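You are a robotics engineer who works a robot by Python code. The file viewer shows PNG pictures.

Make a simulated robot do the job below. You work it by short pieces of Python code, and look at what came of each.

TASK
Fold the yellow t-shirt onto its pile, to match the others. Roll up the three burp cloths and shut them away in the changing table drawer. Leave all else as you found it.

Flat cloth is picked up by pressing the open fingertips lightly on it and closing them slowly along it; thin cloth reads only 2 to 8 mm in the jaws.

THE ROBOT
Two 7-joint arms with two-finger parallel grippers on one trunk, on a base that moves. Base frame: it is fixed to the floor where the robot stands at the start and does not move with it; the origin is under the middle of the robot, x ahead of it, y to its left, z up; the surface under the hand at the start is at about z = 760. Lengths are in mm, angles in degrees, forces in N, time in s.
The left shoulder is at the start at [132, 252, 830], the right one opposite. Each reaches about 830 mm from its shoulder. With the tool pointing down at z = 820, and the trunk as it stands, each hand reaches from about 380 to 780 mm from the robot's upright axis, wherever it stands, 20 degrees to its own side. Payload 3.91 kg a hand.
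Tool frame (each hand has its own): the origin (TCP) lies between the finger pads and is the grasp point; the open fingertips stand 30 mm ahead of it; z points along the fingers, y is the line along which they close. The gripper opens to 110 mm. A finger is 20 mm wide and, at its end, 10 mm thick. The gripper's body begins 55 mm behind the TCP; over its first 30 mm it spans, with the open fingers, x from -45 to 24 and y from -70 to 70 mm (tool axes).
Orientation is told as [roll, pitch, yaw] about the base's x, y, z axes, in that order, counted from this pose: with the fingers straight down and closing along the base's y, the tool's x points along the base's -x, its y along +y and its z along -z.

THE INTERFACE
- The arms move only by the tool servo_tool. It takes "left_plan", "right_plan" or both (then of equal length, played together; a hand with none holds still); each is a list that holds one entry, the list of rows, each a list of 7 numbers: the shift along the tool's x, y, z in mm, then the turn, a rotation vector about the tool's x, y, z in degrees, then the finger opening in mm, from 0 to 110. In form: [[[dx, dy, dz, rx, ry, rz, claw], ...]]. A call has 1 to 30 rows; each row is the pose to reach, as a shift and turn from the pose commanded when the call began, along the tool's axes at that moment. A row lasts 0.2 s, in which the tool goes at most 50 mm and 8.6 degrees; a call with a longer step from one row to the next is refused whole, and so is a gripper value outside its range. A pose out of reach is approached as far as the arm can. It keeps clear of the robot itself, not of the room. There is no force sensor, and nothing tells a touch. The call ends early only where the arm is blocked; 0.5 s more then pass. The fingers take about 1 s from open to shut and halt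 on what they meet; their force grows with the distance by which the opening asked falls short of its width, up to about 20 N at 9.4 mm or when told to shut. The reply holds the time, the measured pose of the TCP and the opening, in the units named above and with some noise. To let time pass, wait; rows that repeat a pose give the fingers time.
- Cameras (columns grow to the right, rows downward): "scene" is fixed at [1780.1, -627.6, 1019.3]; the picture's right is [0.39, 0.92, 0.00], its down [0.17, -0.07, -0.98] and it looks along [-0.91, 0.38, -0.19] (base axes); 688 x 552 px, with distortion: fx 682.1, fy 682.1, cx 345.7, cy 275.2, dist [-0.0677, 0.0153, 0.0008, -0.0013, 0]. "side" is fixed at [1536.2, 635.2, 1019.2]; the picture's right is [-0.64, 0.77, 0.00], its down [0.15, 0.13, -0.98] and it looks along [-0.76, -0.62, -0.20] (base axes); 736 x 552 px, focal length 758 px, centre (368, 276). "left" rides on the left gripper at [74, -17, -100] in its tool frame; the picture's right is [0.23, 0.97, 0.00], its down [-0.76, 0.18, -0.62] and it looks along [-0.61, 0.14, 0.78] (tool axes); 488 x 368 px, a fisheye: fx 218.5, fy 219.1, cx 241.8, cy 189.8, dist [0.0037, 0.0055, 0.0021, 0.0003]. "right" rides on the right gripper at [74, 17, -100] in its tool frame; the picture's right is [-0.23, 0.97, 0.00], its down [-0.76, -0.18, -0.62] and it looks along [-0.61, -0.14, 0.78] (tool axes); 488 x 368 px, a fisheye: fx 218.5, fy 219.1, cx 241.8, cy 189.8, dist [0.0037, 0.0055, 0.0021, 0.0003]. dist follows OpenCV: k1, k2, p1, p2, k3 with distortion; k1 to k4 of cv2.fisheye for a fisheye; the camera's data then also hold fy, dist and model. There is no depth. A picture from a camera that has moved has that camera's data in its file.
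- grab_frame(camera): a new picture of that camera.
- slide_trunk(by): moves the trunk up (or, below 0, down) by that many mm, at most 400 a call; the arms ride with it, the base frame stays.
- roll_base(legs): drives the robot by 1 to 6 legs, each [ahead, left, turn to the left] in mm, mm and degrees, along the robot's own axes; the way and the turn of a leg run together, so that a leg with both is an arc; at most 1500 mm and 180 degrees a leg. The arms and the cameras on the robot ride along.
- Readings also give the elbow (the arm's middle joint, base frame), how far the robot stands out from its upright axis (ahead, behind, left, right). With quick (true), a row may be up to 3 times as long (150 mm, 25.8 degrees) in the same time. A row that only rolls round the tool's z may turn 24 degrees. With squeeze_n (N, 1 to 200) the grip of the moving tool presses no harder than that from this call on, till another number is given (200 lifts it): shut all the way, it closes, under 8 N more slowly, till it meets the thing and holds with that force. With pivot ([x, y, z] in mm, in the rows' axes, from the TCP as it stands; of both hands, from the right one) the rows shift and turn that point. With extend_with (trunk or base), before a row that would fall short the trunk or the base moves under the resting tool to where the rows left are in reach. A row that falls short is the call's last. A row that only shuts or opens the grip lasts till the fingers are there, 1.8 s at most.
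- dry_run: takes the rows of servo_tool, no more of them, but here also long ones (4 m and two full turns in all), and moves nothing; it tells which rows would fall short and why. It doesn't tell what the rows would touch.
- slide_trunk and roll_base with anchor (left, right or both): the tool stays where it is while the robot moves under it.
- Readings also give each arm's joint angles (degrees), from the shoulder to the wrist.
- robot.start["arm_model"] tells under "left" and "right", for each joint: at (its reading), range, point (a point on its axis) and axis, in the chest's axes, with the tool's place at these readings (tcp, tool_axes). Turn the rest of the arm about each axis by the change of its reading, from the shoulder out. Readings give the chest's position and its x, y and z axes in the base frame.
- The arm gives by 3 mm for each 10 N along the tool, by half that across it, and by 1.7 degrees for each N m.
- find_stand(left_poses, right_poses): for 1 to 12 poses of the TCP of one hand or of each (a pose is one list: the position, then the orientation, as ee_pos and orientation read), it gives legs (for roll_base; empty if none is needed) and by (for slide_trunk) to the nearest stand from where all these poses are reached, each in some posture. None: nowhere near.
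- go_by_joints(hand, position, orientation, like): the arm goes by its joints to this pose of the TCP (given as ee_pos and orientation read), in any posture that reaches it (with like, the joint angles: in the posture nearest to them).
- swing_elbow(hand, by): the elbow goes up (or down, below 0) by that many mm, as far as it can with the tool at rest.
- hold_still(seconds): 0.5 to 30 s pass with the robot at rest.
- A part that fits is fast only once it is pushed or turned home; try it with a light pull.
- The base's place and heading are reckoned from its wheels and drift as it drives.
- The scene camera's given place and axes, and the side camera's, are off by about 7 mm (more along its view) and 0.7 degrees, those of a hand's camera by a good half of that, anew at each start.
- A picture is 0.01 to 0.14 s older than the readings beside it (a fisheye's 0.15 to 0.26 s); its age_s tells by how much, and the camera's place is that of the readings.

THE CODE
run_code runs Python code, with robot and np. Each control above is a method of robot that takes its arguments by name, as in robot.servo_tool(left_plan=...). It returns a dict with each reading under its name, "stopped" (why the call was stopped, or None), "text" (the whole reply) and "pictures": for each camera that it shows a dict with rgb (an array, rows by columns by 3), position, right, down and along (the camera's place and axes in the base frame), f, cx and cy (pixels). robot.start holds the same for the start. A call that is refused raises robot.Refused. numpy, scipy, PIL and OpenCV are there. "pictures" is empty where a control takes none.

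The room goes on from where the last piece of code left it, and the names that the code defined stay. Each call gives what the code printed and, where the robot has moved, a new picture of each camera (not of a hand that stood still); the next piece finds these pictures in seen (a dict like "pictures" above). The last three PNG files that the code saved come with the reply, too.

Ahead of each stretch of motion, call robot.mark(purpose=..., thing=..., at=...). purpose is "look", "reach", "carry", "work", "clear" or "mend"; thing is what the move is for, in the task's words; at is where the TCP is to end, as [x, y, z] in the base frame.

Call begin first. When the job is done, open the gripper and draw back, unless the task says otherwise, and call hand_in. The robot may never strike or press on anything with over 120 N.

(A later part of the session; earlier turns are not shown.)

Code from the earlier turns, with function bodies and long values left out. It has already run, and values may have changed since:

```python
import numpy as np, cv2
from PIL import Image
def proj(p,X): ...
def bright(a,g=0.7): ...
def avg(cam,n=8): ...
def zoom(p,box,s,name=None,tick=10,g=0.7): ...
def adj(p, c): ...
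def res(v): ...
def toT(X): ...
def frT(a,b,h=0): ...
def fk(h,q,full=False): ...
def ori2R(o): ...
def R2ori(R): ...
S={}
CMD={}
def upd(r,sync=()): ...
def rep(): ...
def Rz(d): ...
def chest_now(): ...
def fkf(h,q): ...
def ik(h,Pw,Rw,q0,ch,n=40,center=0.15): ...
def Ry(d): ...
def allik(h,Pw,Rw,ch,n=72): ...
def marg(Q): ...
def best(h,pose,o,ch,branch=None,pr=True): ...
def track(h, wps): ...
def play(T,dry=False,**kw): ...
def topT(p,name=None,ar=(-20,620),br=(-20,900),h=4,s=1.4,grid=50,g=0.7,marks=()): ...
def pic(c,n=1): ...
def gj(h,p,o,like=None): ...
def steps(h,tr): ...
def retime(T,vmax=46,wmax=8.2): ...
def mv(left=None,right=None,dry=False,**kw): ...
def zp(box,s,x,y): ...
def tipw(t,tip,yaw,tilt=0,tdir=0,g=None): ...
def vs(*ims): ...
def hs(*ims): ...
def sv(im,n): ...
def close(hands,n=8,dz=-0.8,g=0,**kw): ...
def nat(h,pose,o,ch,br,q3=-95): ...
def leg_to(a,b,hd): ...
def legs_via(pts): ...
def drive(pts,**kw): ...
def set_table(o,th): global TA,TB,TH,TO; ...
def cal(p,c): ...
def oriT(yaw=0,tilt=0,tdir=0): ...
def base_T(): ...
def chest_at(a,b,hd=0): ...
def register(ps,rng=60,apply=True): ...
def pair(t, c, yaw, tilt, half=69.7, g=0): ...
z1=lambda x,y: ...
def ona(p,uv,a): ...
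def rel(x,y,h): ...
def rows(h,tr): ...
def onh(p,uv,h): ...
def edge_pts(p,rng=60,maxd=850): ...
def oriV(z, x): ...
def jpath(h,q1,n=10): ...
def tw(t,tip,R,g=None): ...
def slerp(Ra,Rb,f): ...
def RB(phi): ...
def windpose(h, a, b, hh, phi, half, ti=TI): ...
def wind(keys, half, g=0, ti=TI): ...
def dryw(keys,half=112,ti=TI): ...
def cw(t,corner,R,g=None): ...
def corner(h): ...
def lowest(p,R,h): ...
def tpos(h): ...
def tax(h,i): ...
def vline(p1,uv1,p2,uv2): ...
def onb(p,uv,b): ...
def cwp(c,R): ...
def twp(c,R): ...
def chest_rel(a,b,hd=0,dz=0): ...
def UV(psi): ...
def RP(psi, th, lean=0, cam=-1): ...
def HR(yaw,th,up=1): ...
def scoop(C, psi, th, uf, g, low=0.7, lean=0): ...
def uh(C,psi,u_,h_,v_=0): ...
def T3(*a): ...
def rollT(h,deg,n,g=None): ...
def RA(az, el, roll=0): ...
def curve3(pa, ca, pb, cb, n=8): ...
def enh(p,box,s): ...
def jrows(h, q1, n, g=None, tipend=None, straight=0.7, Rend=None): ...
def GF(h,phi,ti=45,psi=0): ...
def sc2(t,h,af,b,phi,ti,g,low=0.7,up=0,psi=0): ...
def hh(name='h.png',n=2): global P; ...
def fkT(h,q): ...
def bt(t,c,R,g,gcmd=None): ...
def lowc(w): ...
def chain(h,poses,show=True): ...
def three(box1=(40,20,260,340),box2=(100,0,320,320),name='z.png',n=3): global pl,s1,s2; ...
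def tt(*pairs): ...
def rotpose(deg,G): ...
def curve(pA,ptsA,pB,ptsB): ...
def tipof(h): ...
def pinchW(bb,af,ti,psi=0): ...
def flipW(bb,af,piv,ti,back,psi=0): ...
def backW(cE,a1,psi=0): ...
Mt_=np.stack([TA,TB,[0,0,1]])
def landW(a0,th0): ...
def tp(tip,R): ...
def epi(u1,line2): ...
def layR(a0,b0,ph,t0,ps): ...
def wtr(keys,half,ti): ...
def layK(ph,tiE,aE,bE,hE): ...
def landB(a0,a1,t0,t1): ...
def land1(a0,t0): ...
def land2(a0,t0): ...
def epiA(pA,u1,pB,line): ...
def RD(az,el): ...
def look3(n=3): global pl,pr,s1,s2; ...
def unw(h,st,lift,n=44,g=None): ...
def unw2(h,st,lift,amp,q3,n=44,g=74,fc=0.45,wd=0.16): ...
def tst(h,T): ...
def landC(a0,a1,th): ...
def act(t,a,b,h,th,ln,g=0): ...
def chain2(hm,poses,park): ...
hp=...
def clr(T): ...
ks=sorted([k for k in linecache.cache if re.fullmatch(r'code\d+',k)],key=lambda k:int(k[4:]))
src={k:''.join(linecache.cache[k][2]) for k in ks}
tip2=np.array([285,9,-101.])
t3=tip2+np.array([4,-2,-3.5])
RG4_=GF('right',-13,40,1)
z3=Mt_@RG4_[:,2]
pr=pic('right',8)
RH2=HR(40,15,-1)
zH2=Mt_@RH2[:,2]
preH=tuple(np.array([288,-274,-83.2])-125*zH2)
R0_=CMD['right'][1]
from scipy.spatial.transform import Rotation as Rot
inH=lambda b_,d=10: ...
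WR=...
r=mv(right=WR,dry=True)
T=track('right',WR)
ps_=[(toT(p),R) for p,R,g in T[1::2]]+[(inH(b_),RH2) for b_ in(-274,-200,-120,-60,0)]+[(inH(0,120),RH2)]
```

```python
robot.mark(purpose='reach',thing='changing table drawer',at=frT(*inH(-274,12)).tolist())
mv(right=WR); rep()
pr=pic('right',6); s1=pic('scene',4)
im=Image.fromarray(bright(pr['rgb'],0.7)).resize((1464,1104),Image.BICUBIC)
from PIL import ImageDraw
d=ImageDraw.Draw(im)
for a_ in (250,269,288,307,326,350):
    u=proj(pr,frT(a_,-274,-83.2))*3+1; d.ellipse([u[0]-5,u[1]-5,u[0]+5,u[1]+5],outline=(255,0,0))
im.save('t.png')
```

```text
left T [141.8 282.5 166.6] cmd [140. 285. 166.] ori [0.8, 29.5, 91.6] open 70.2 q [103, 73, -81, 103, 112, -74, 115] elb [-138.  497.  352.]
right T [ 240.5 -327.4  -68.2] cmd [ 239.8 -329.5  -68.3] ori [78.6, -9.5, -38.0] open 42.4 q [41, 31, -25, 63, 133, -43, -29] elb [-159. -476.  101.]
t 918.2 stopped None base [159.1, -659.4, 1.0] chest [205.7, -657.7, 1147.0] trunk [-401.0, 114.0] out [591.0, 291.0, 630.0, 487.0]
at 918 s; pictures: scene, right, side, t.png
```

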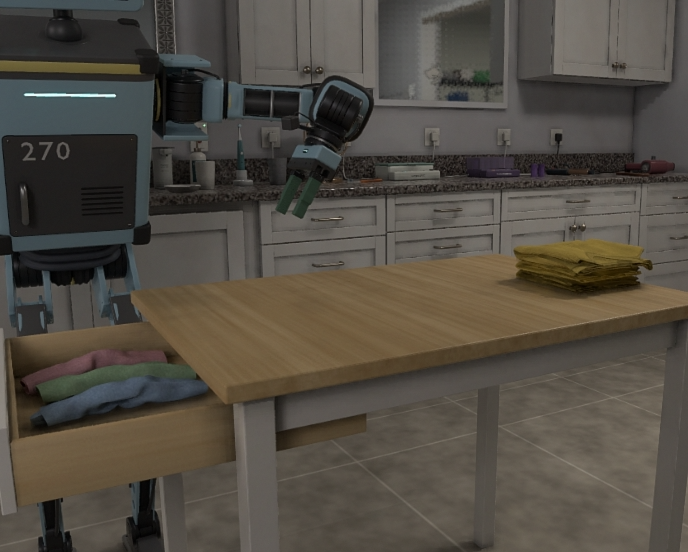

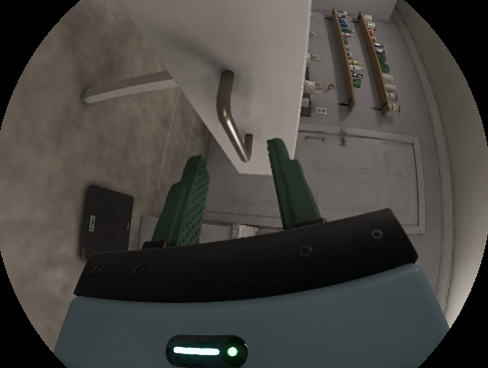

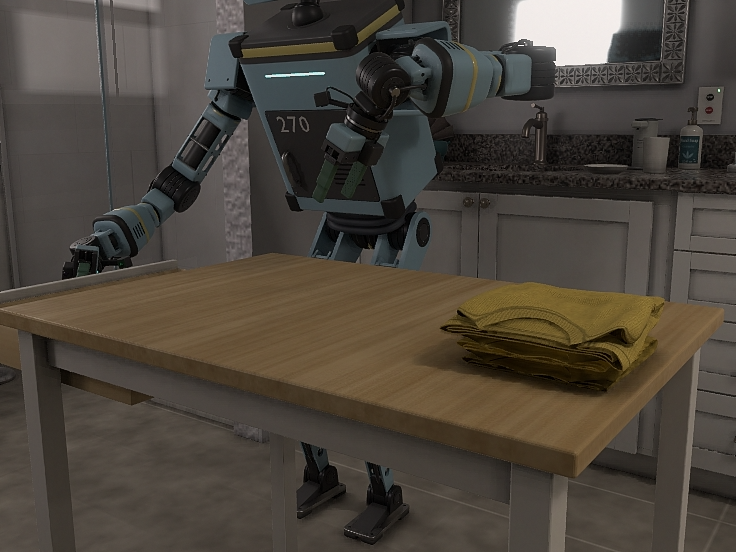

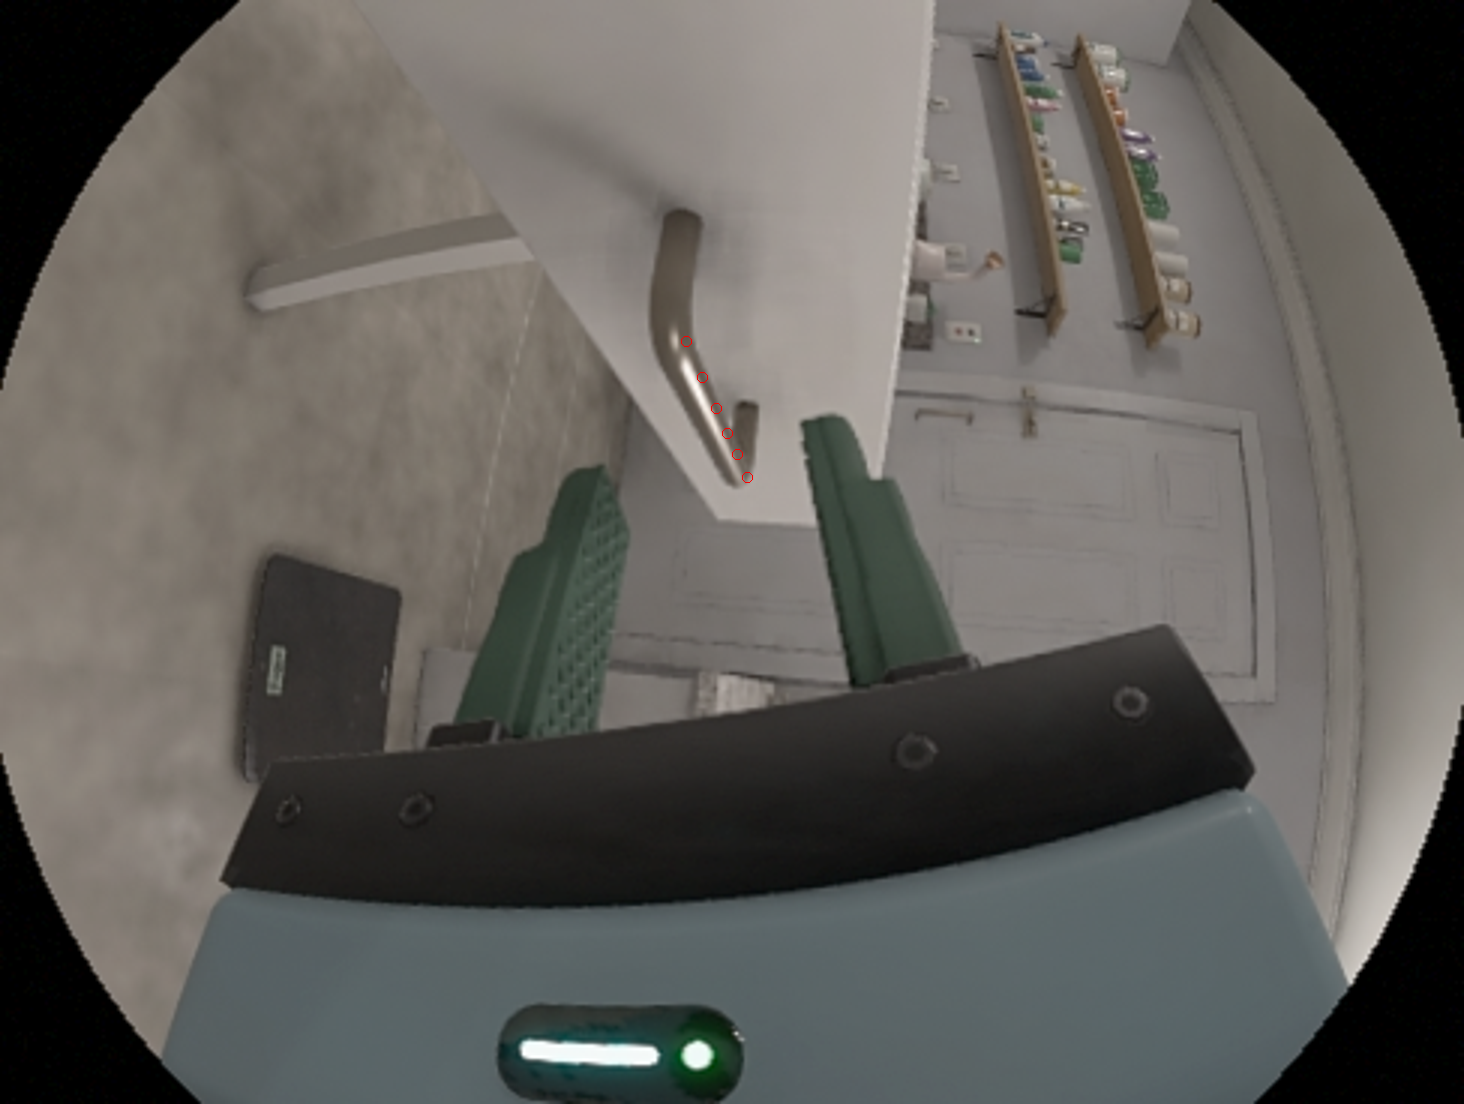

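```python
for k in ks[:-4]:
    if 'drawer' in src[k] and 'HR(' in src[k] or ("thing='changing table drawer'" in src[k]) or ("thing='drawer'" in src[k]):
        print('#####',k); print(src[k][:1100])
```

```text
##### code114
ch=chest_now(); HB=np.array([288,-1,-83.5]); pre=tuple(HB-115*zH+[0,-12,0])
q=nat('right',pre,RH,ch,'+')[0]; print(pre,q); jpath('right',q,8)
robot.mark(purpose='reach',thing='changing table drawer',at=frT(*pre).tolist())
r=gj('right',pre,RH,q); rep()
A={c:pic(c,4) for c in ['scene','right']}
zoom(A['right'],(0,0,488,368),3,'a.png',tick=20)
##### code116
HB=np.array([288,-1,-83.2]); G_=HB-10*zH
robot.mark(purpose='reach',thing='changing table drawer',at=frT(*G_).tolist())
mv(right=[(3,tuple(HB-50*zH+[0,-3,0]),RH,42),(6,tuple(G_),RH,34),(7,tuple(G_),RH,0)])
print(S['right_opening'],toT(S['right_ee_pos']))
if S['right_opening']>4:
    robot.mark(purpose='work',thing='changing table drawer',at=frT(*(G_+[0,-280,0])).tolist())
    mv(right=[(3,tuple(G_+[0,-30,0]),RH,0),(14,tuple(G_+[0,-280,0]),RH,0)])
rep()
A={c:pic(c,4) for c in ['scene','right','side']}
zoom(A['scene'],(0,270,300,480),5,'a.png',tick=10)
at 918 s; pictures: none, as the robot has not moved
```

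```python
G2=np.array(inH(-274.5,12))+[0,0,-0.8]
WR=[(3,tuple(G2-zH2*22),RH2,38),(6,tuple(G2),RH2,30),(7,tuple(G2),RH2,0)]
mv(right=WR); rep()
if 6<S['right_opening']<13:
    WR=[(3,tuple(G2+[0,22,0]),RH2,0),(8,tuple(G2+[0,122,0]),RH2,0),(13,tuple(G2+[0,228,0]),RH2,0),(17,tuple(G2+[0,266,0]),RH2,0),(20,tuple(G2+[0,275,0]),RH2,0)]
    r=mv(right=WR,dry=True)
    if 'every row' in r['text']:
        robot.mark(purpose='work',thing='changing table drawer',at=frT(*WR[-1][1]).tolist())
        mv(right=WR); rep()
pr=pic('right',6); s1=pic('scene',6); s2=pic('side',4)
zoom(s1,(60,260,400,500),4,'z.png',g=0.7); zoom(pr,(0,0,488,368),3,'t.png',g=0.7)
```

```text
left T [143.  281.9 165.1] cmd [140. 285. 166.] ori [0.9, 29.5, 91.7] open 70.2 q [103, 73, -81, 103, 112, -74, 115] elb [-138.  497.  352.]
right T [ 281.3 -281.4  -82.5] cmd [ 280.3 -283.4  -81.6] ori [78.4, -9.7, -37.8] open 10.0 q [50, 22, -27, 51, 130, -44, -32] elb [-114. -430.  100.]
t 920.7 stopped None base [159.2, -659.4, 1.0] chest [206.3, -659.3, 1145.7] trunk [-401.0, 114.0] out [632.0, 290.0, 630.0, 438.0]
right rows 20 max step 23.8 mm 0.0 deg
every row is in reach
left T [143.1 281.8 165. ] cmd [140. 285. 166.] ori [0.9, 29.5, 91.7] open 70.2 q [103, 73, -81, 103, 112, -74, 115] elb [-137.  497.  355.]
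right T [281.6  -9.5 -83.5] cmd [280.3  -8.4 -81.6] ori [78.4, -9.8, -38.1] open 10.0 q [54, -5, -32, 42, 123, -23, -38] elb [ -90. -269.   95.]
t 925.0 stopped None base [159.2, -659.4, 1.0] chest [206.2, -659.4, 1146.1] trunk [-401.0, 114.0] out [633.0, 290.0, 629.0, 312.0]
at 925 s; pictures: scene, right, side, z.png, t.png
```

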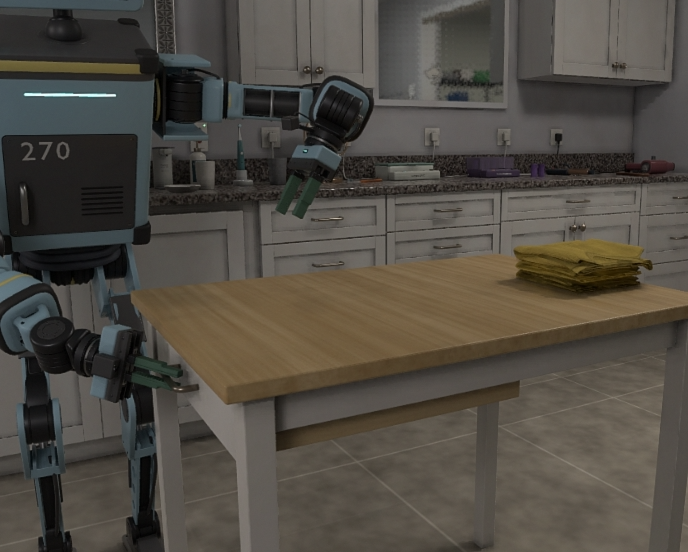

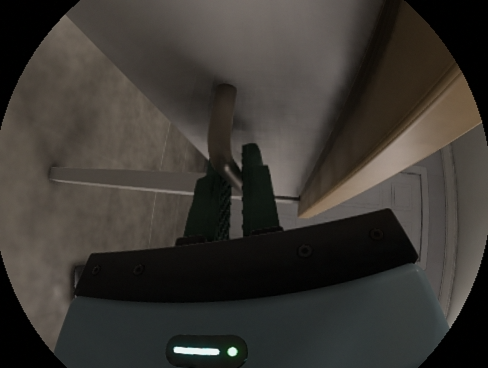

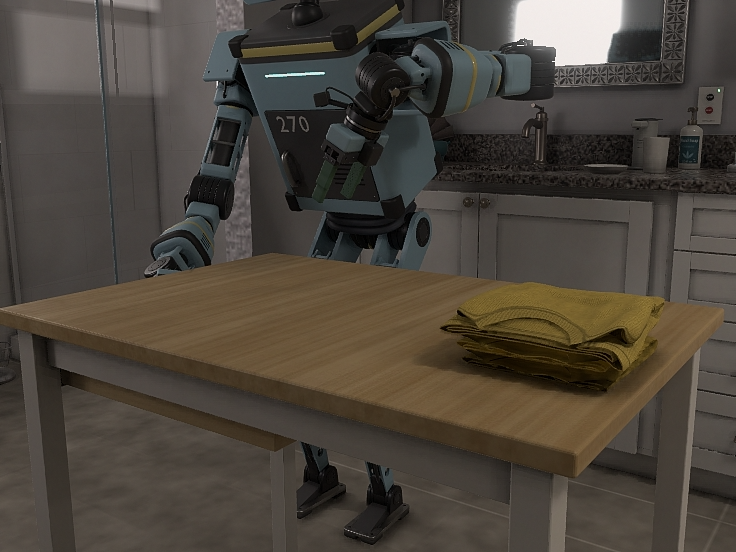

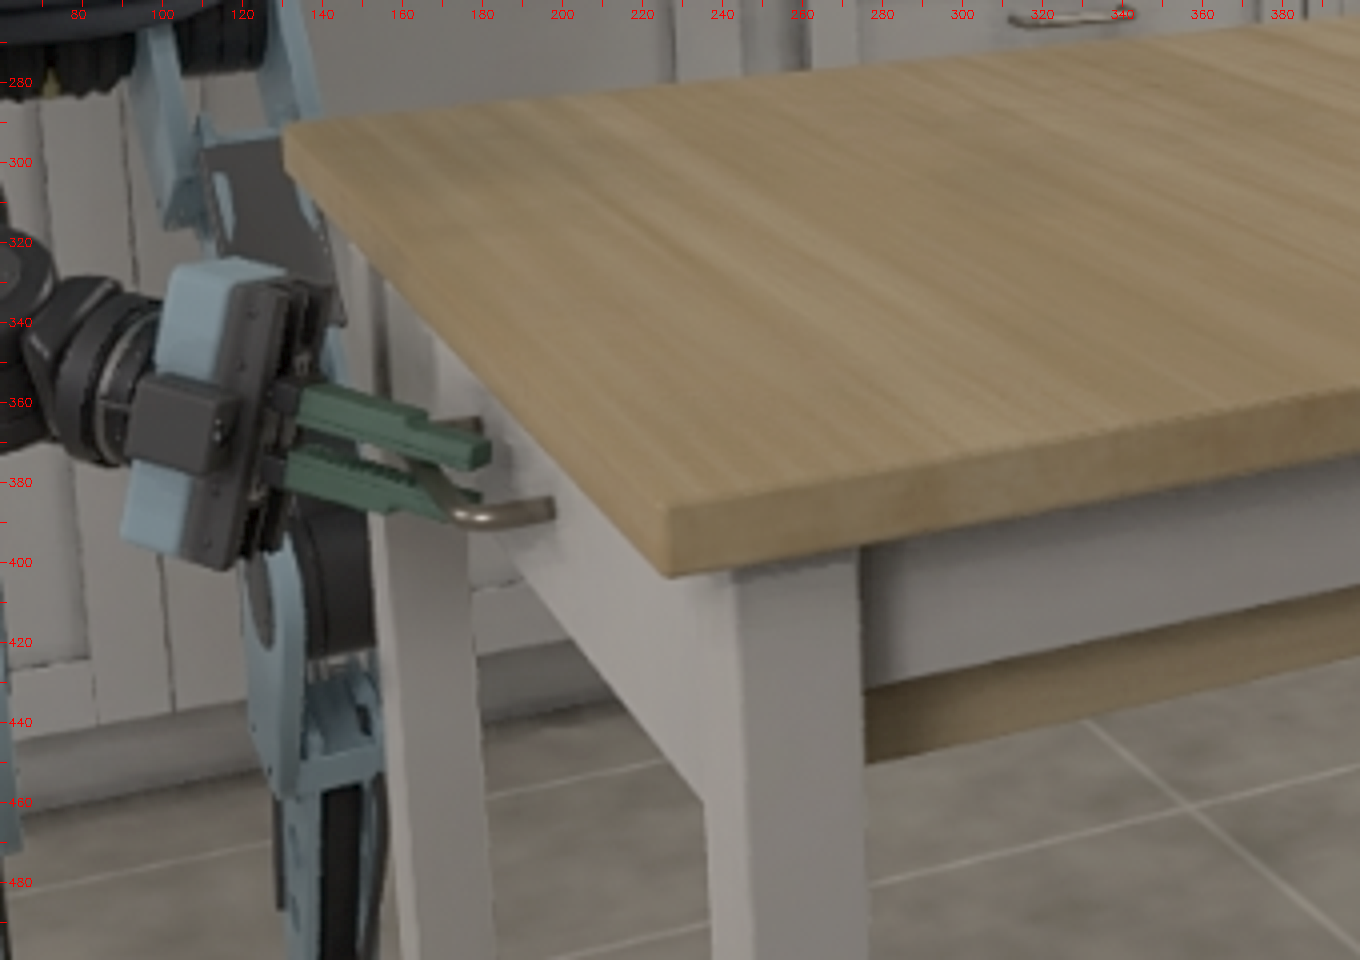

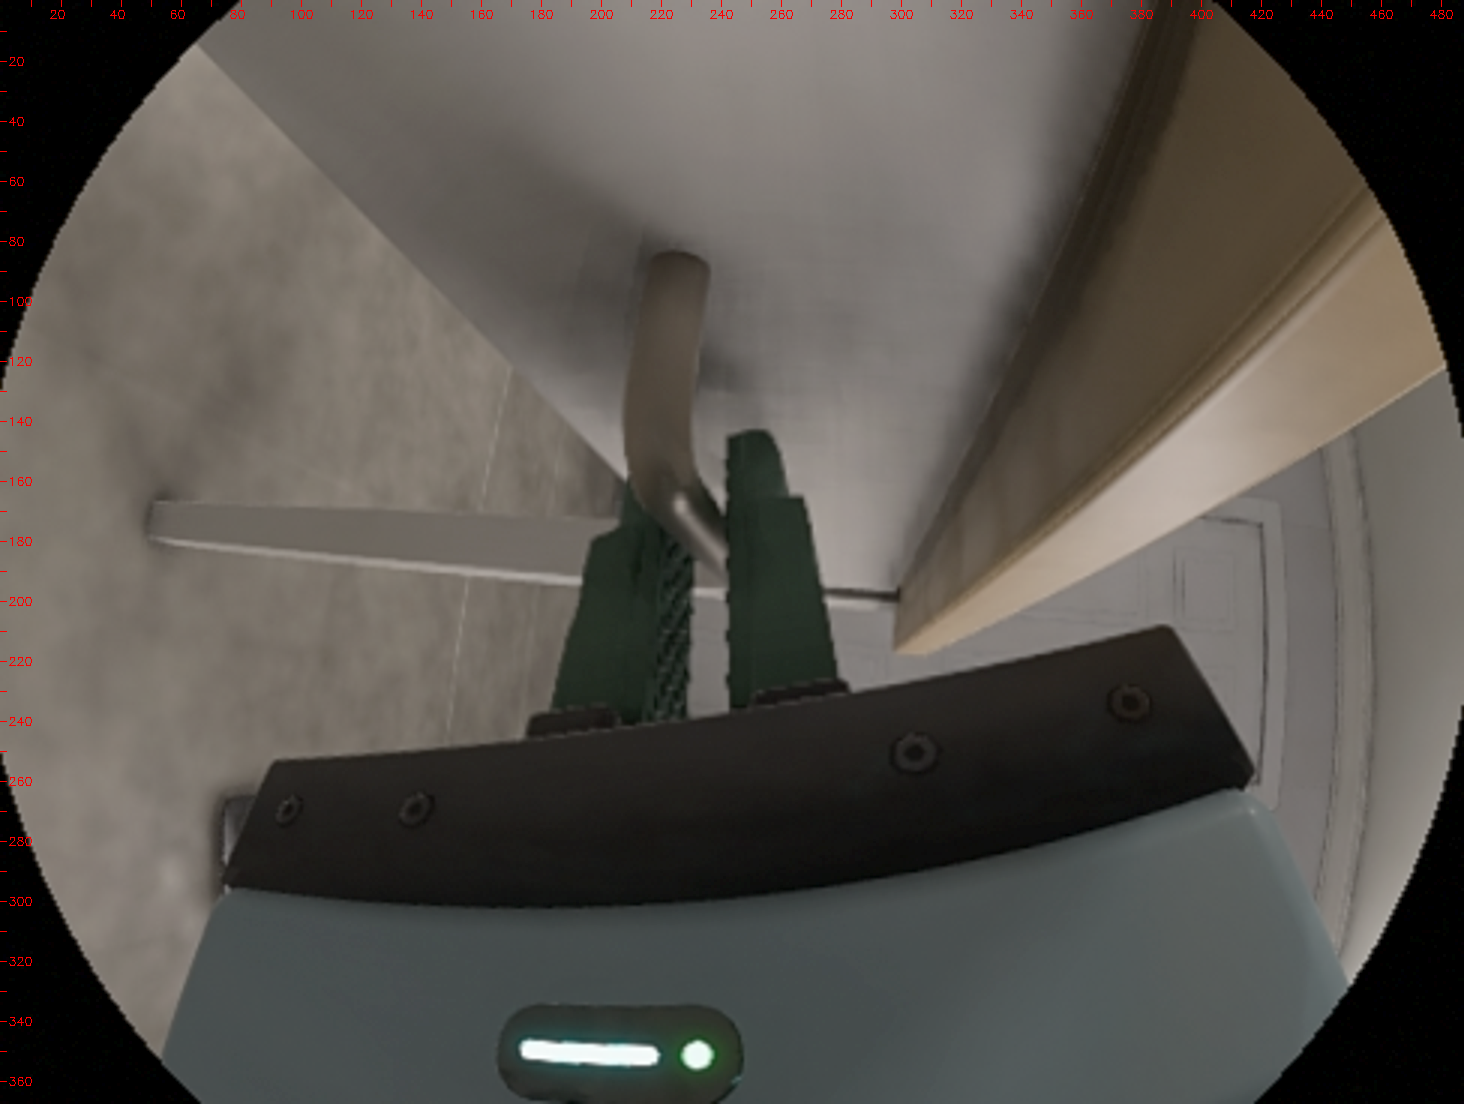

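```python
st=robot.start['pictures']
s1=pic('scene',10); s2=pic('side',10)
A_=zoom(st['scene'],(160,365,260,475),8,g=0.7); B_=zoom(s1,(160,365,260,475),8,g=0.7)
Image.fromarray(np.hstack([A_,B_])).save('z.png')
A_=zoom(st['scene'],(470,365,550,425),10,g=0.7); B_=zoom(s1,(470,365,550,425),10,g=0.7)
C_=zoom(st['side'],(240,410,320,470),10,g=0.7); D_=zoom(s2,(240,410,320,470),10,g=0.7)
Image.fromarray(np.vstack([np.hstack([A_,B_]),np.hstack([C_,D_])])).save('t.png')
```

```text
at 925 s; pictures: z.png, t.png
```

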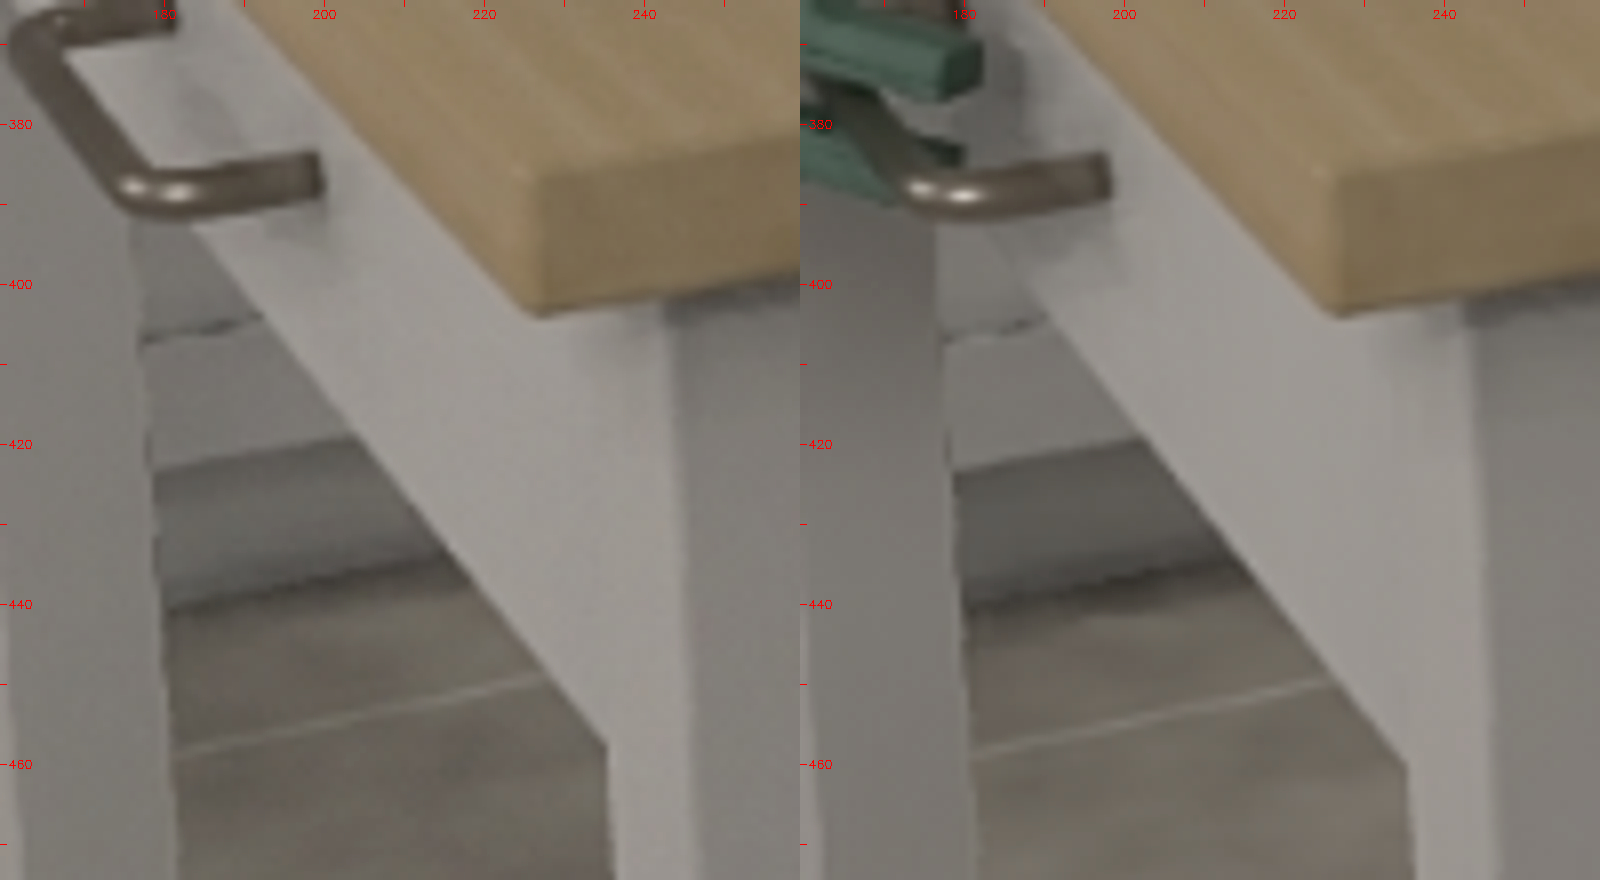

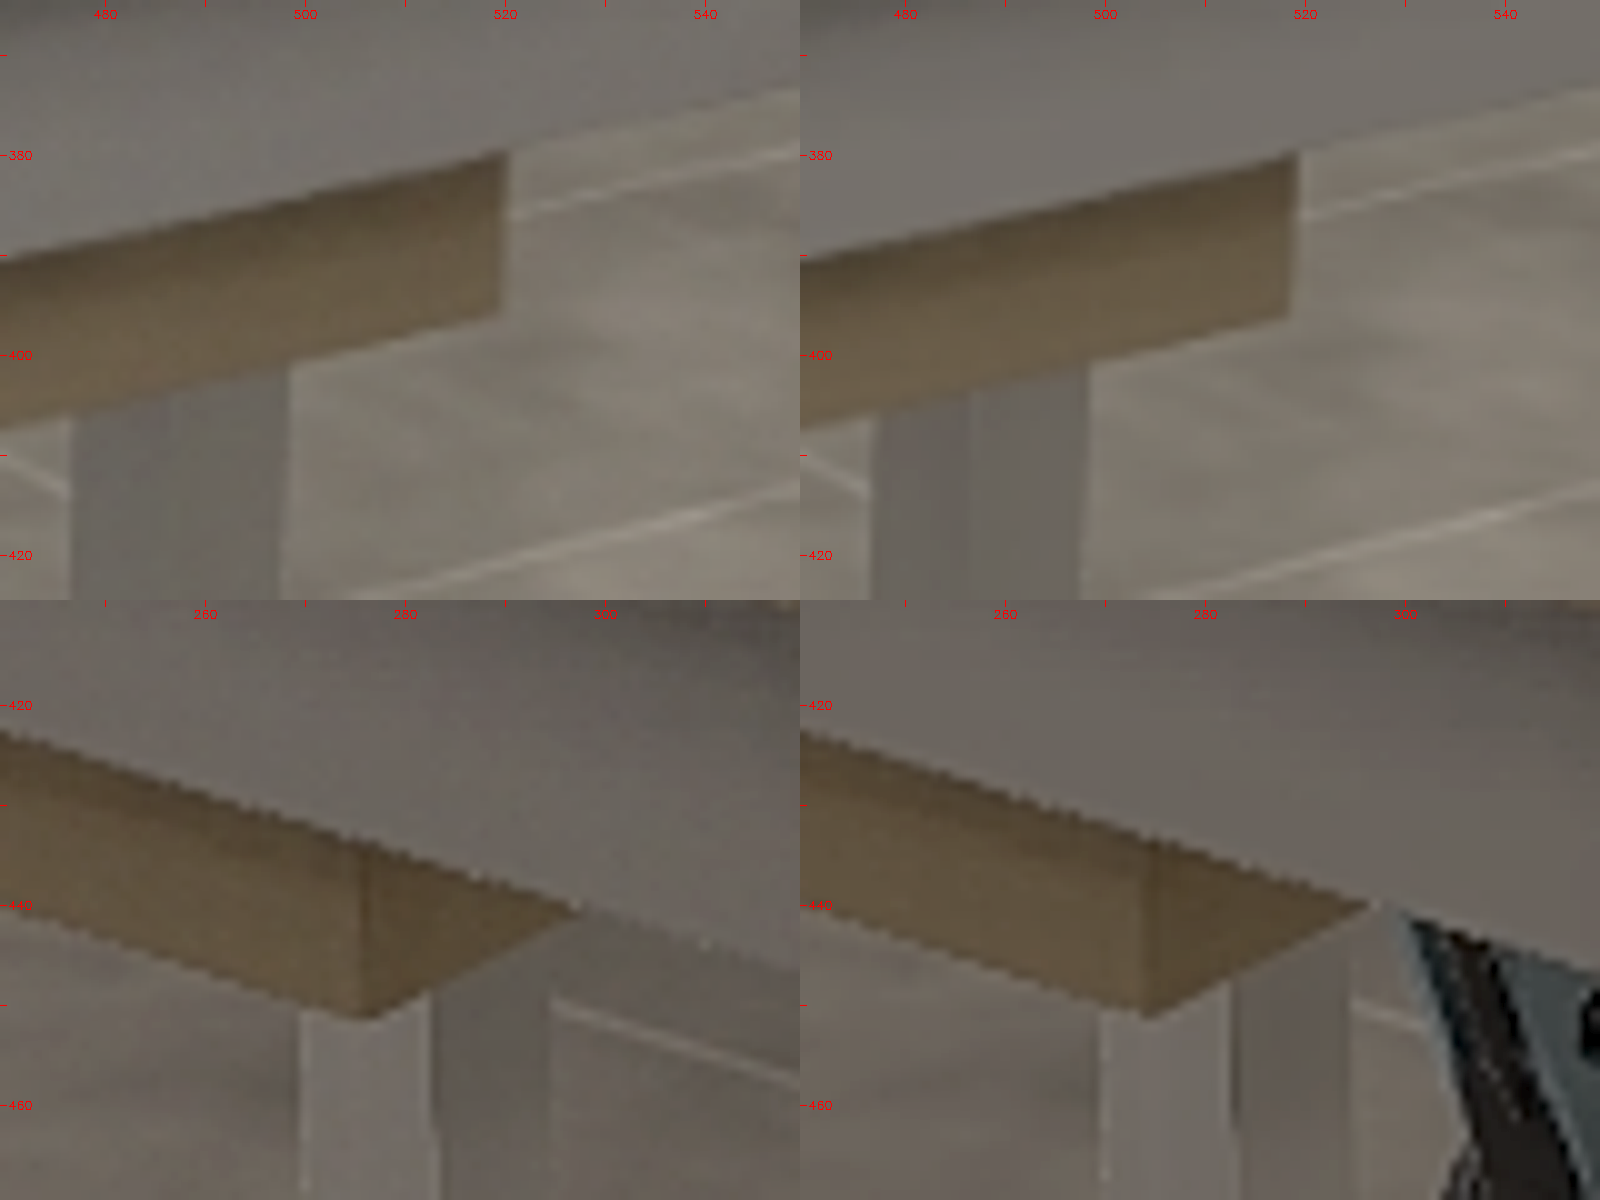

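```python
G3=G2+[0,279.5,-0.5]
robot.mark(purpose='work',thing='changing table drawer',at=frT(*G3).tolist())
mv(right=[(2,tuple(G3),RH2,0)]); rep()
s1=pic('scene',10)
A_=zoom(st['scene'],(160,365,260,475),8,g=0.7); B_=zoom(s1,(160,365,260,475),8,g=0.7)
Image.fromarray(np.hstack([A_,B_])).save('z.png')
```

```text
left T [142.8 281.3 165.4] cmd [140. 285. 166.] ori [0.9, 29.4, 91.6] open 70.2 q [103, 73, -81, 103, 112, -74, 115] elb [-137.  497.  355.]
right T [282.6  -7.2 -82.7] cmd [280.3  -3.9 -82.1] ori [78.4, -9.8, -38.1] open 10.0 q [54, -6, -32, 42, 123, -23, -39] elb [ -90. -268.   96.]
t 925.7 stopped None base [159.1, -659.5, 1.0] chest [206.2, -659.3, 1145.1] trunk [-401.0, 114.0] out [633.0, 290.0, 629.0, 313.0]
at 926 s; pictures: scene, side, z.png
```

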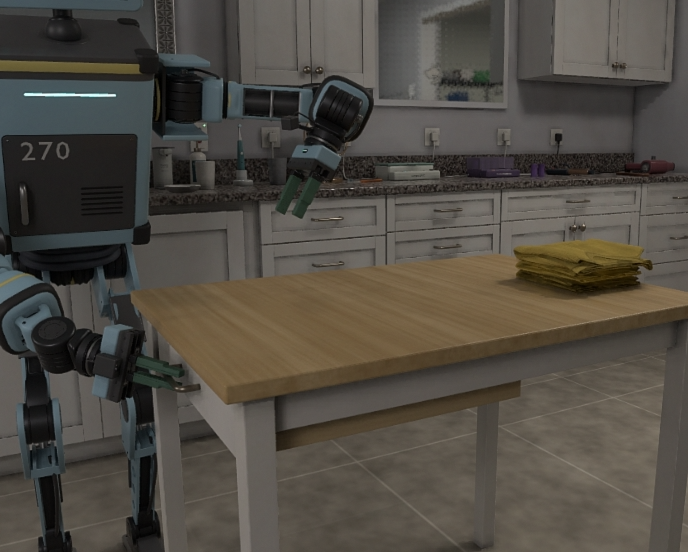

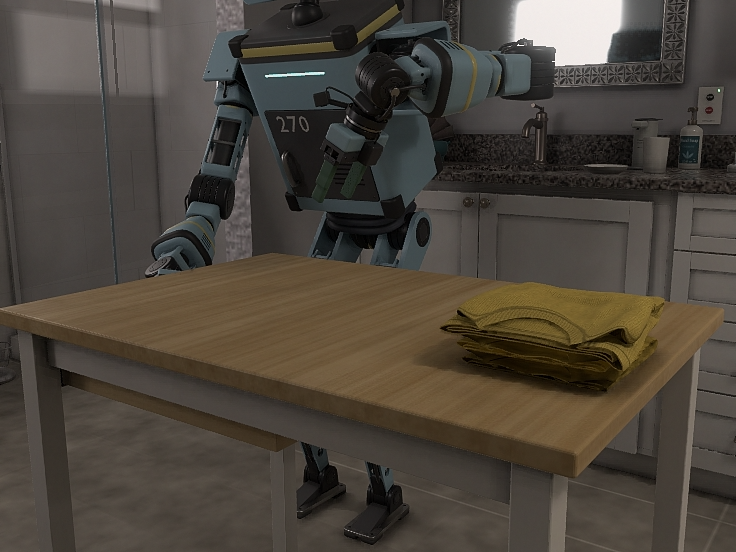

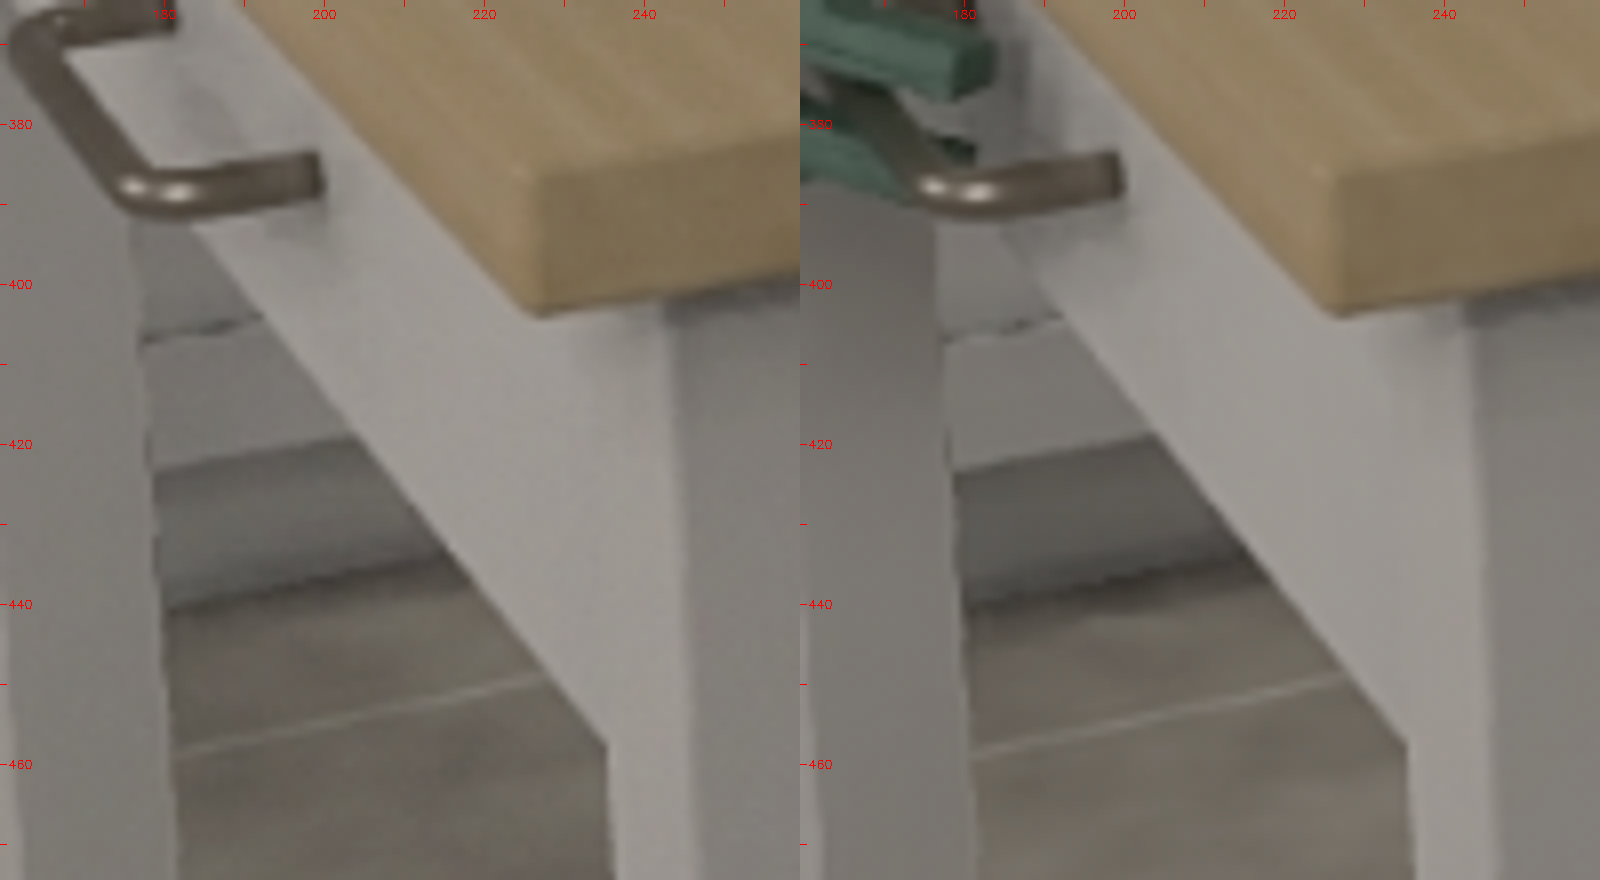

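```python
endH=G3-zH2*130+np.array([0,-30,15])
WR=[(1,tuple(G3),RH2,30),(4,tuple(G3-zH2*35+[0,-3,0]),RH2,40),(11,tuple(endH),RH2,70)]
r=mv(right=WR,dry=True); print(clr(track('right',WR)))
if 'every row' in r['text']:
    robot.mark(purpose='clear',thing='changing table drawer',at=frT(*endH).tolist())
    mv(right=WR); rep()
s1=pic('scene',10); s2=pic('side',10); pr=pic('right',6)
A_=zoom(st['scene'],(150,345,260,475),7,g=0.7); B_=zoom(s1,(150,345,260,475),7,g=0.7)
Image.fromarray(np.hstack([A_,B_])).save('z.png')
Image.fromarray(np.vstack([np.hstack([st['scene']['rgb'],st['side']['rgb']]),np.hstack([s1['rgb'],s2['rgb']]).astype(np.uint8)])).save('t.png')
Image.fromarray(np.hstack([zoom(s1,(500,215,670,315),5,g=0.7),zoom(s2,(425,265,675,408),4,g=0.7)[:500]])).save('u.png')
```

```text
right rows 11 max step 21.1 mm 0.0 deg
every row is in reach
{'table': np.float64(5.0), 'wall': np.float64(0.0), 'panel': np.float64(0.0)}
left T [142.1 282.8 165.7] cmd [140. 285. 166.] ori [0.8, 29.5, 91.6] open 70.2 q [103, 73, -81, 103, 112, -74, 115] elb [-137.  497.  355.]
right T [ 196.9 -129.4  -41.6] cmd [ 196.7 -130.1  -41.3] ori [78.5, -9.8, -37.9] open 69.8 q [41, 26, -47, 86, 122, -10, -14] elb [-165. -443.   86.]
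t 929.2 stopped None base [159.2, -659.4, 1.0] chest [205.3, -658.0, 1145.8] trunk [-401.0, 114.0] out [547.0, 291.0, 630.0, 461.0]
at 929 s; pictures: scene, right, side, z.png, t.png, u.png
```

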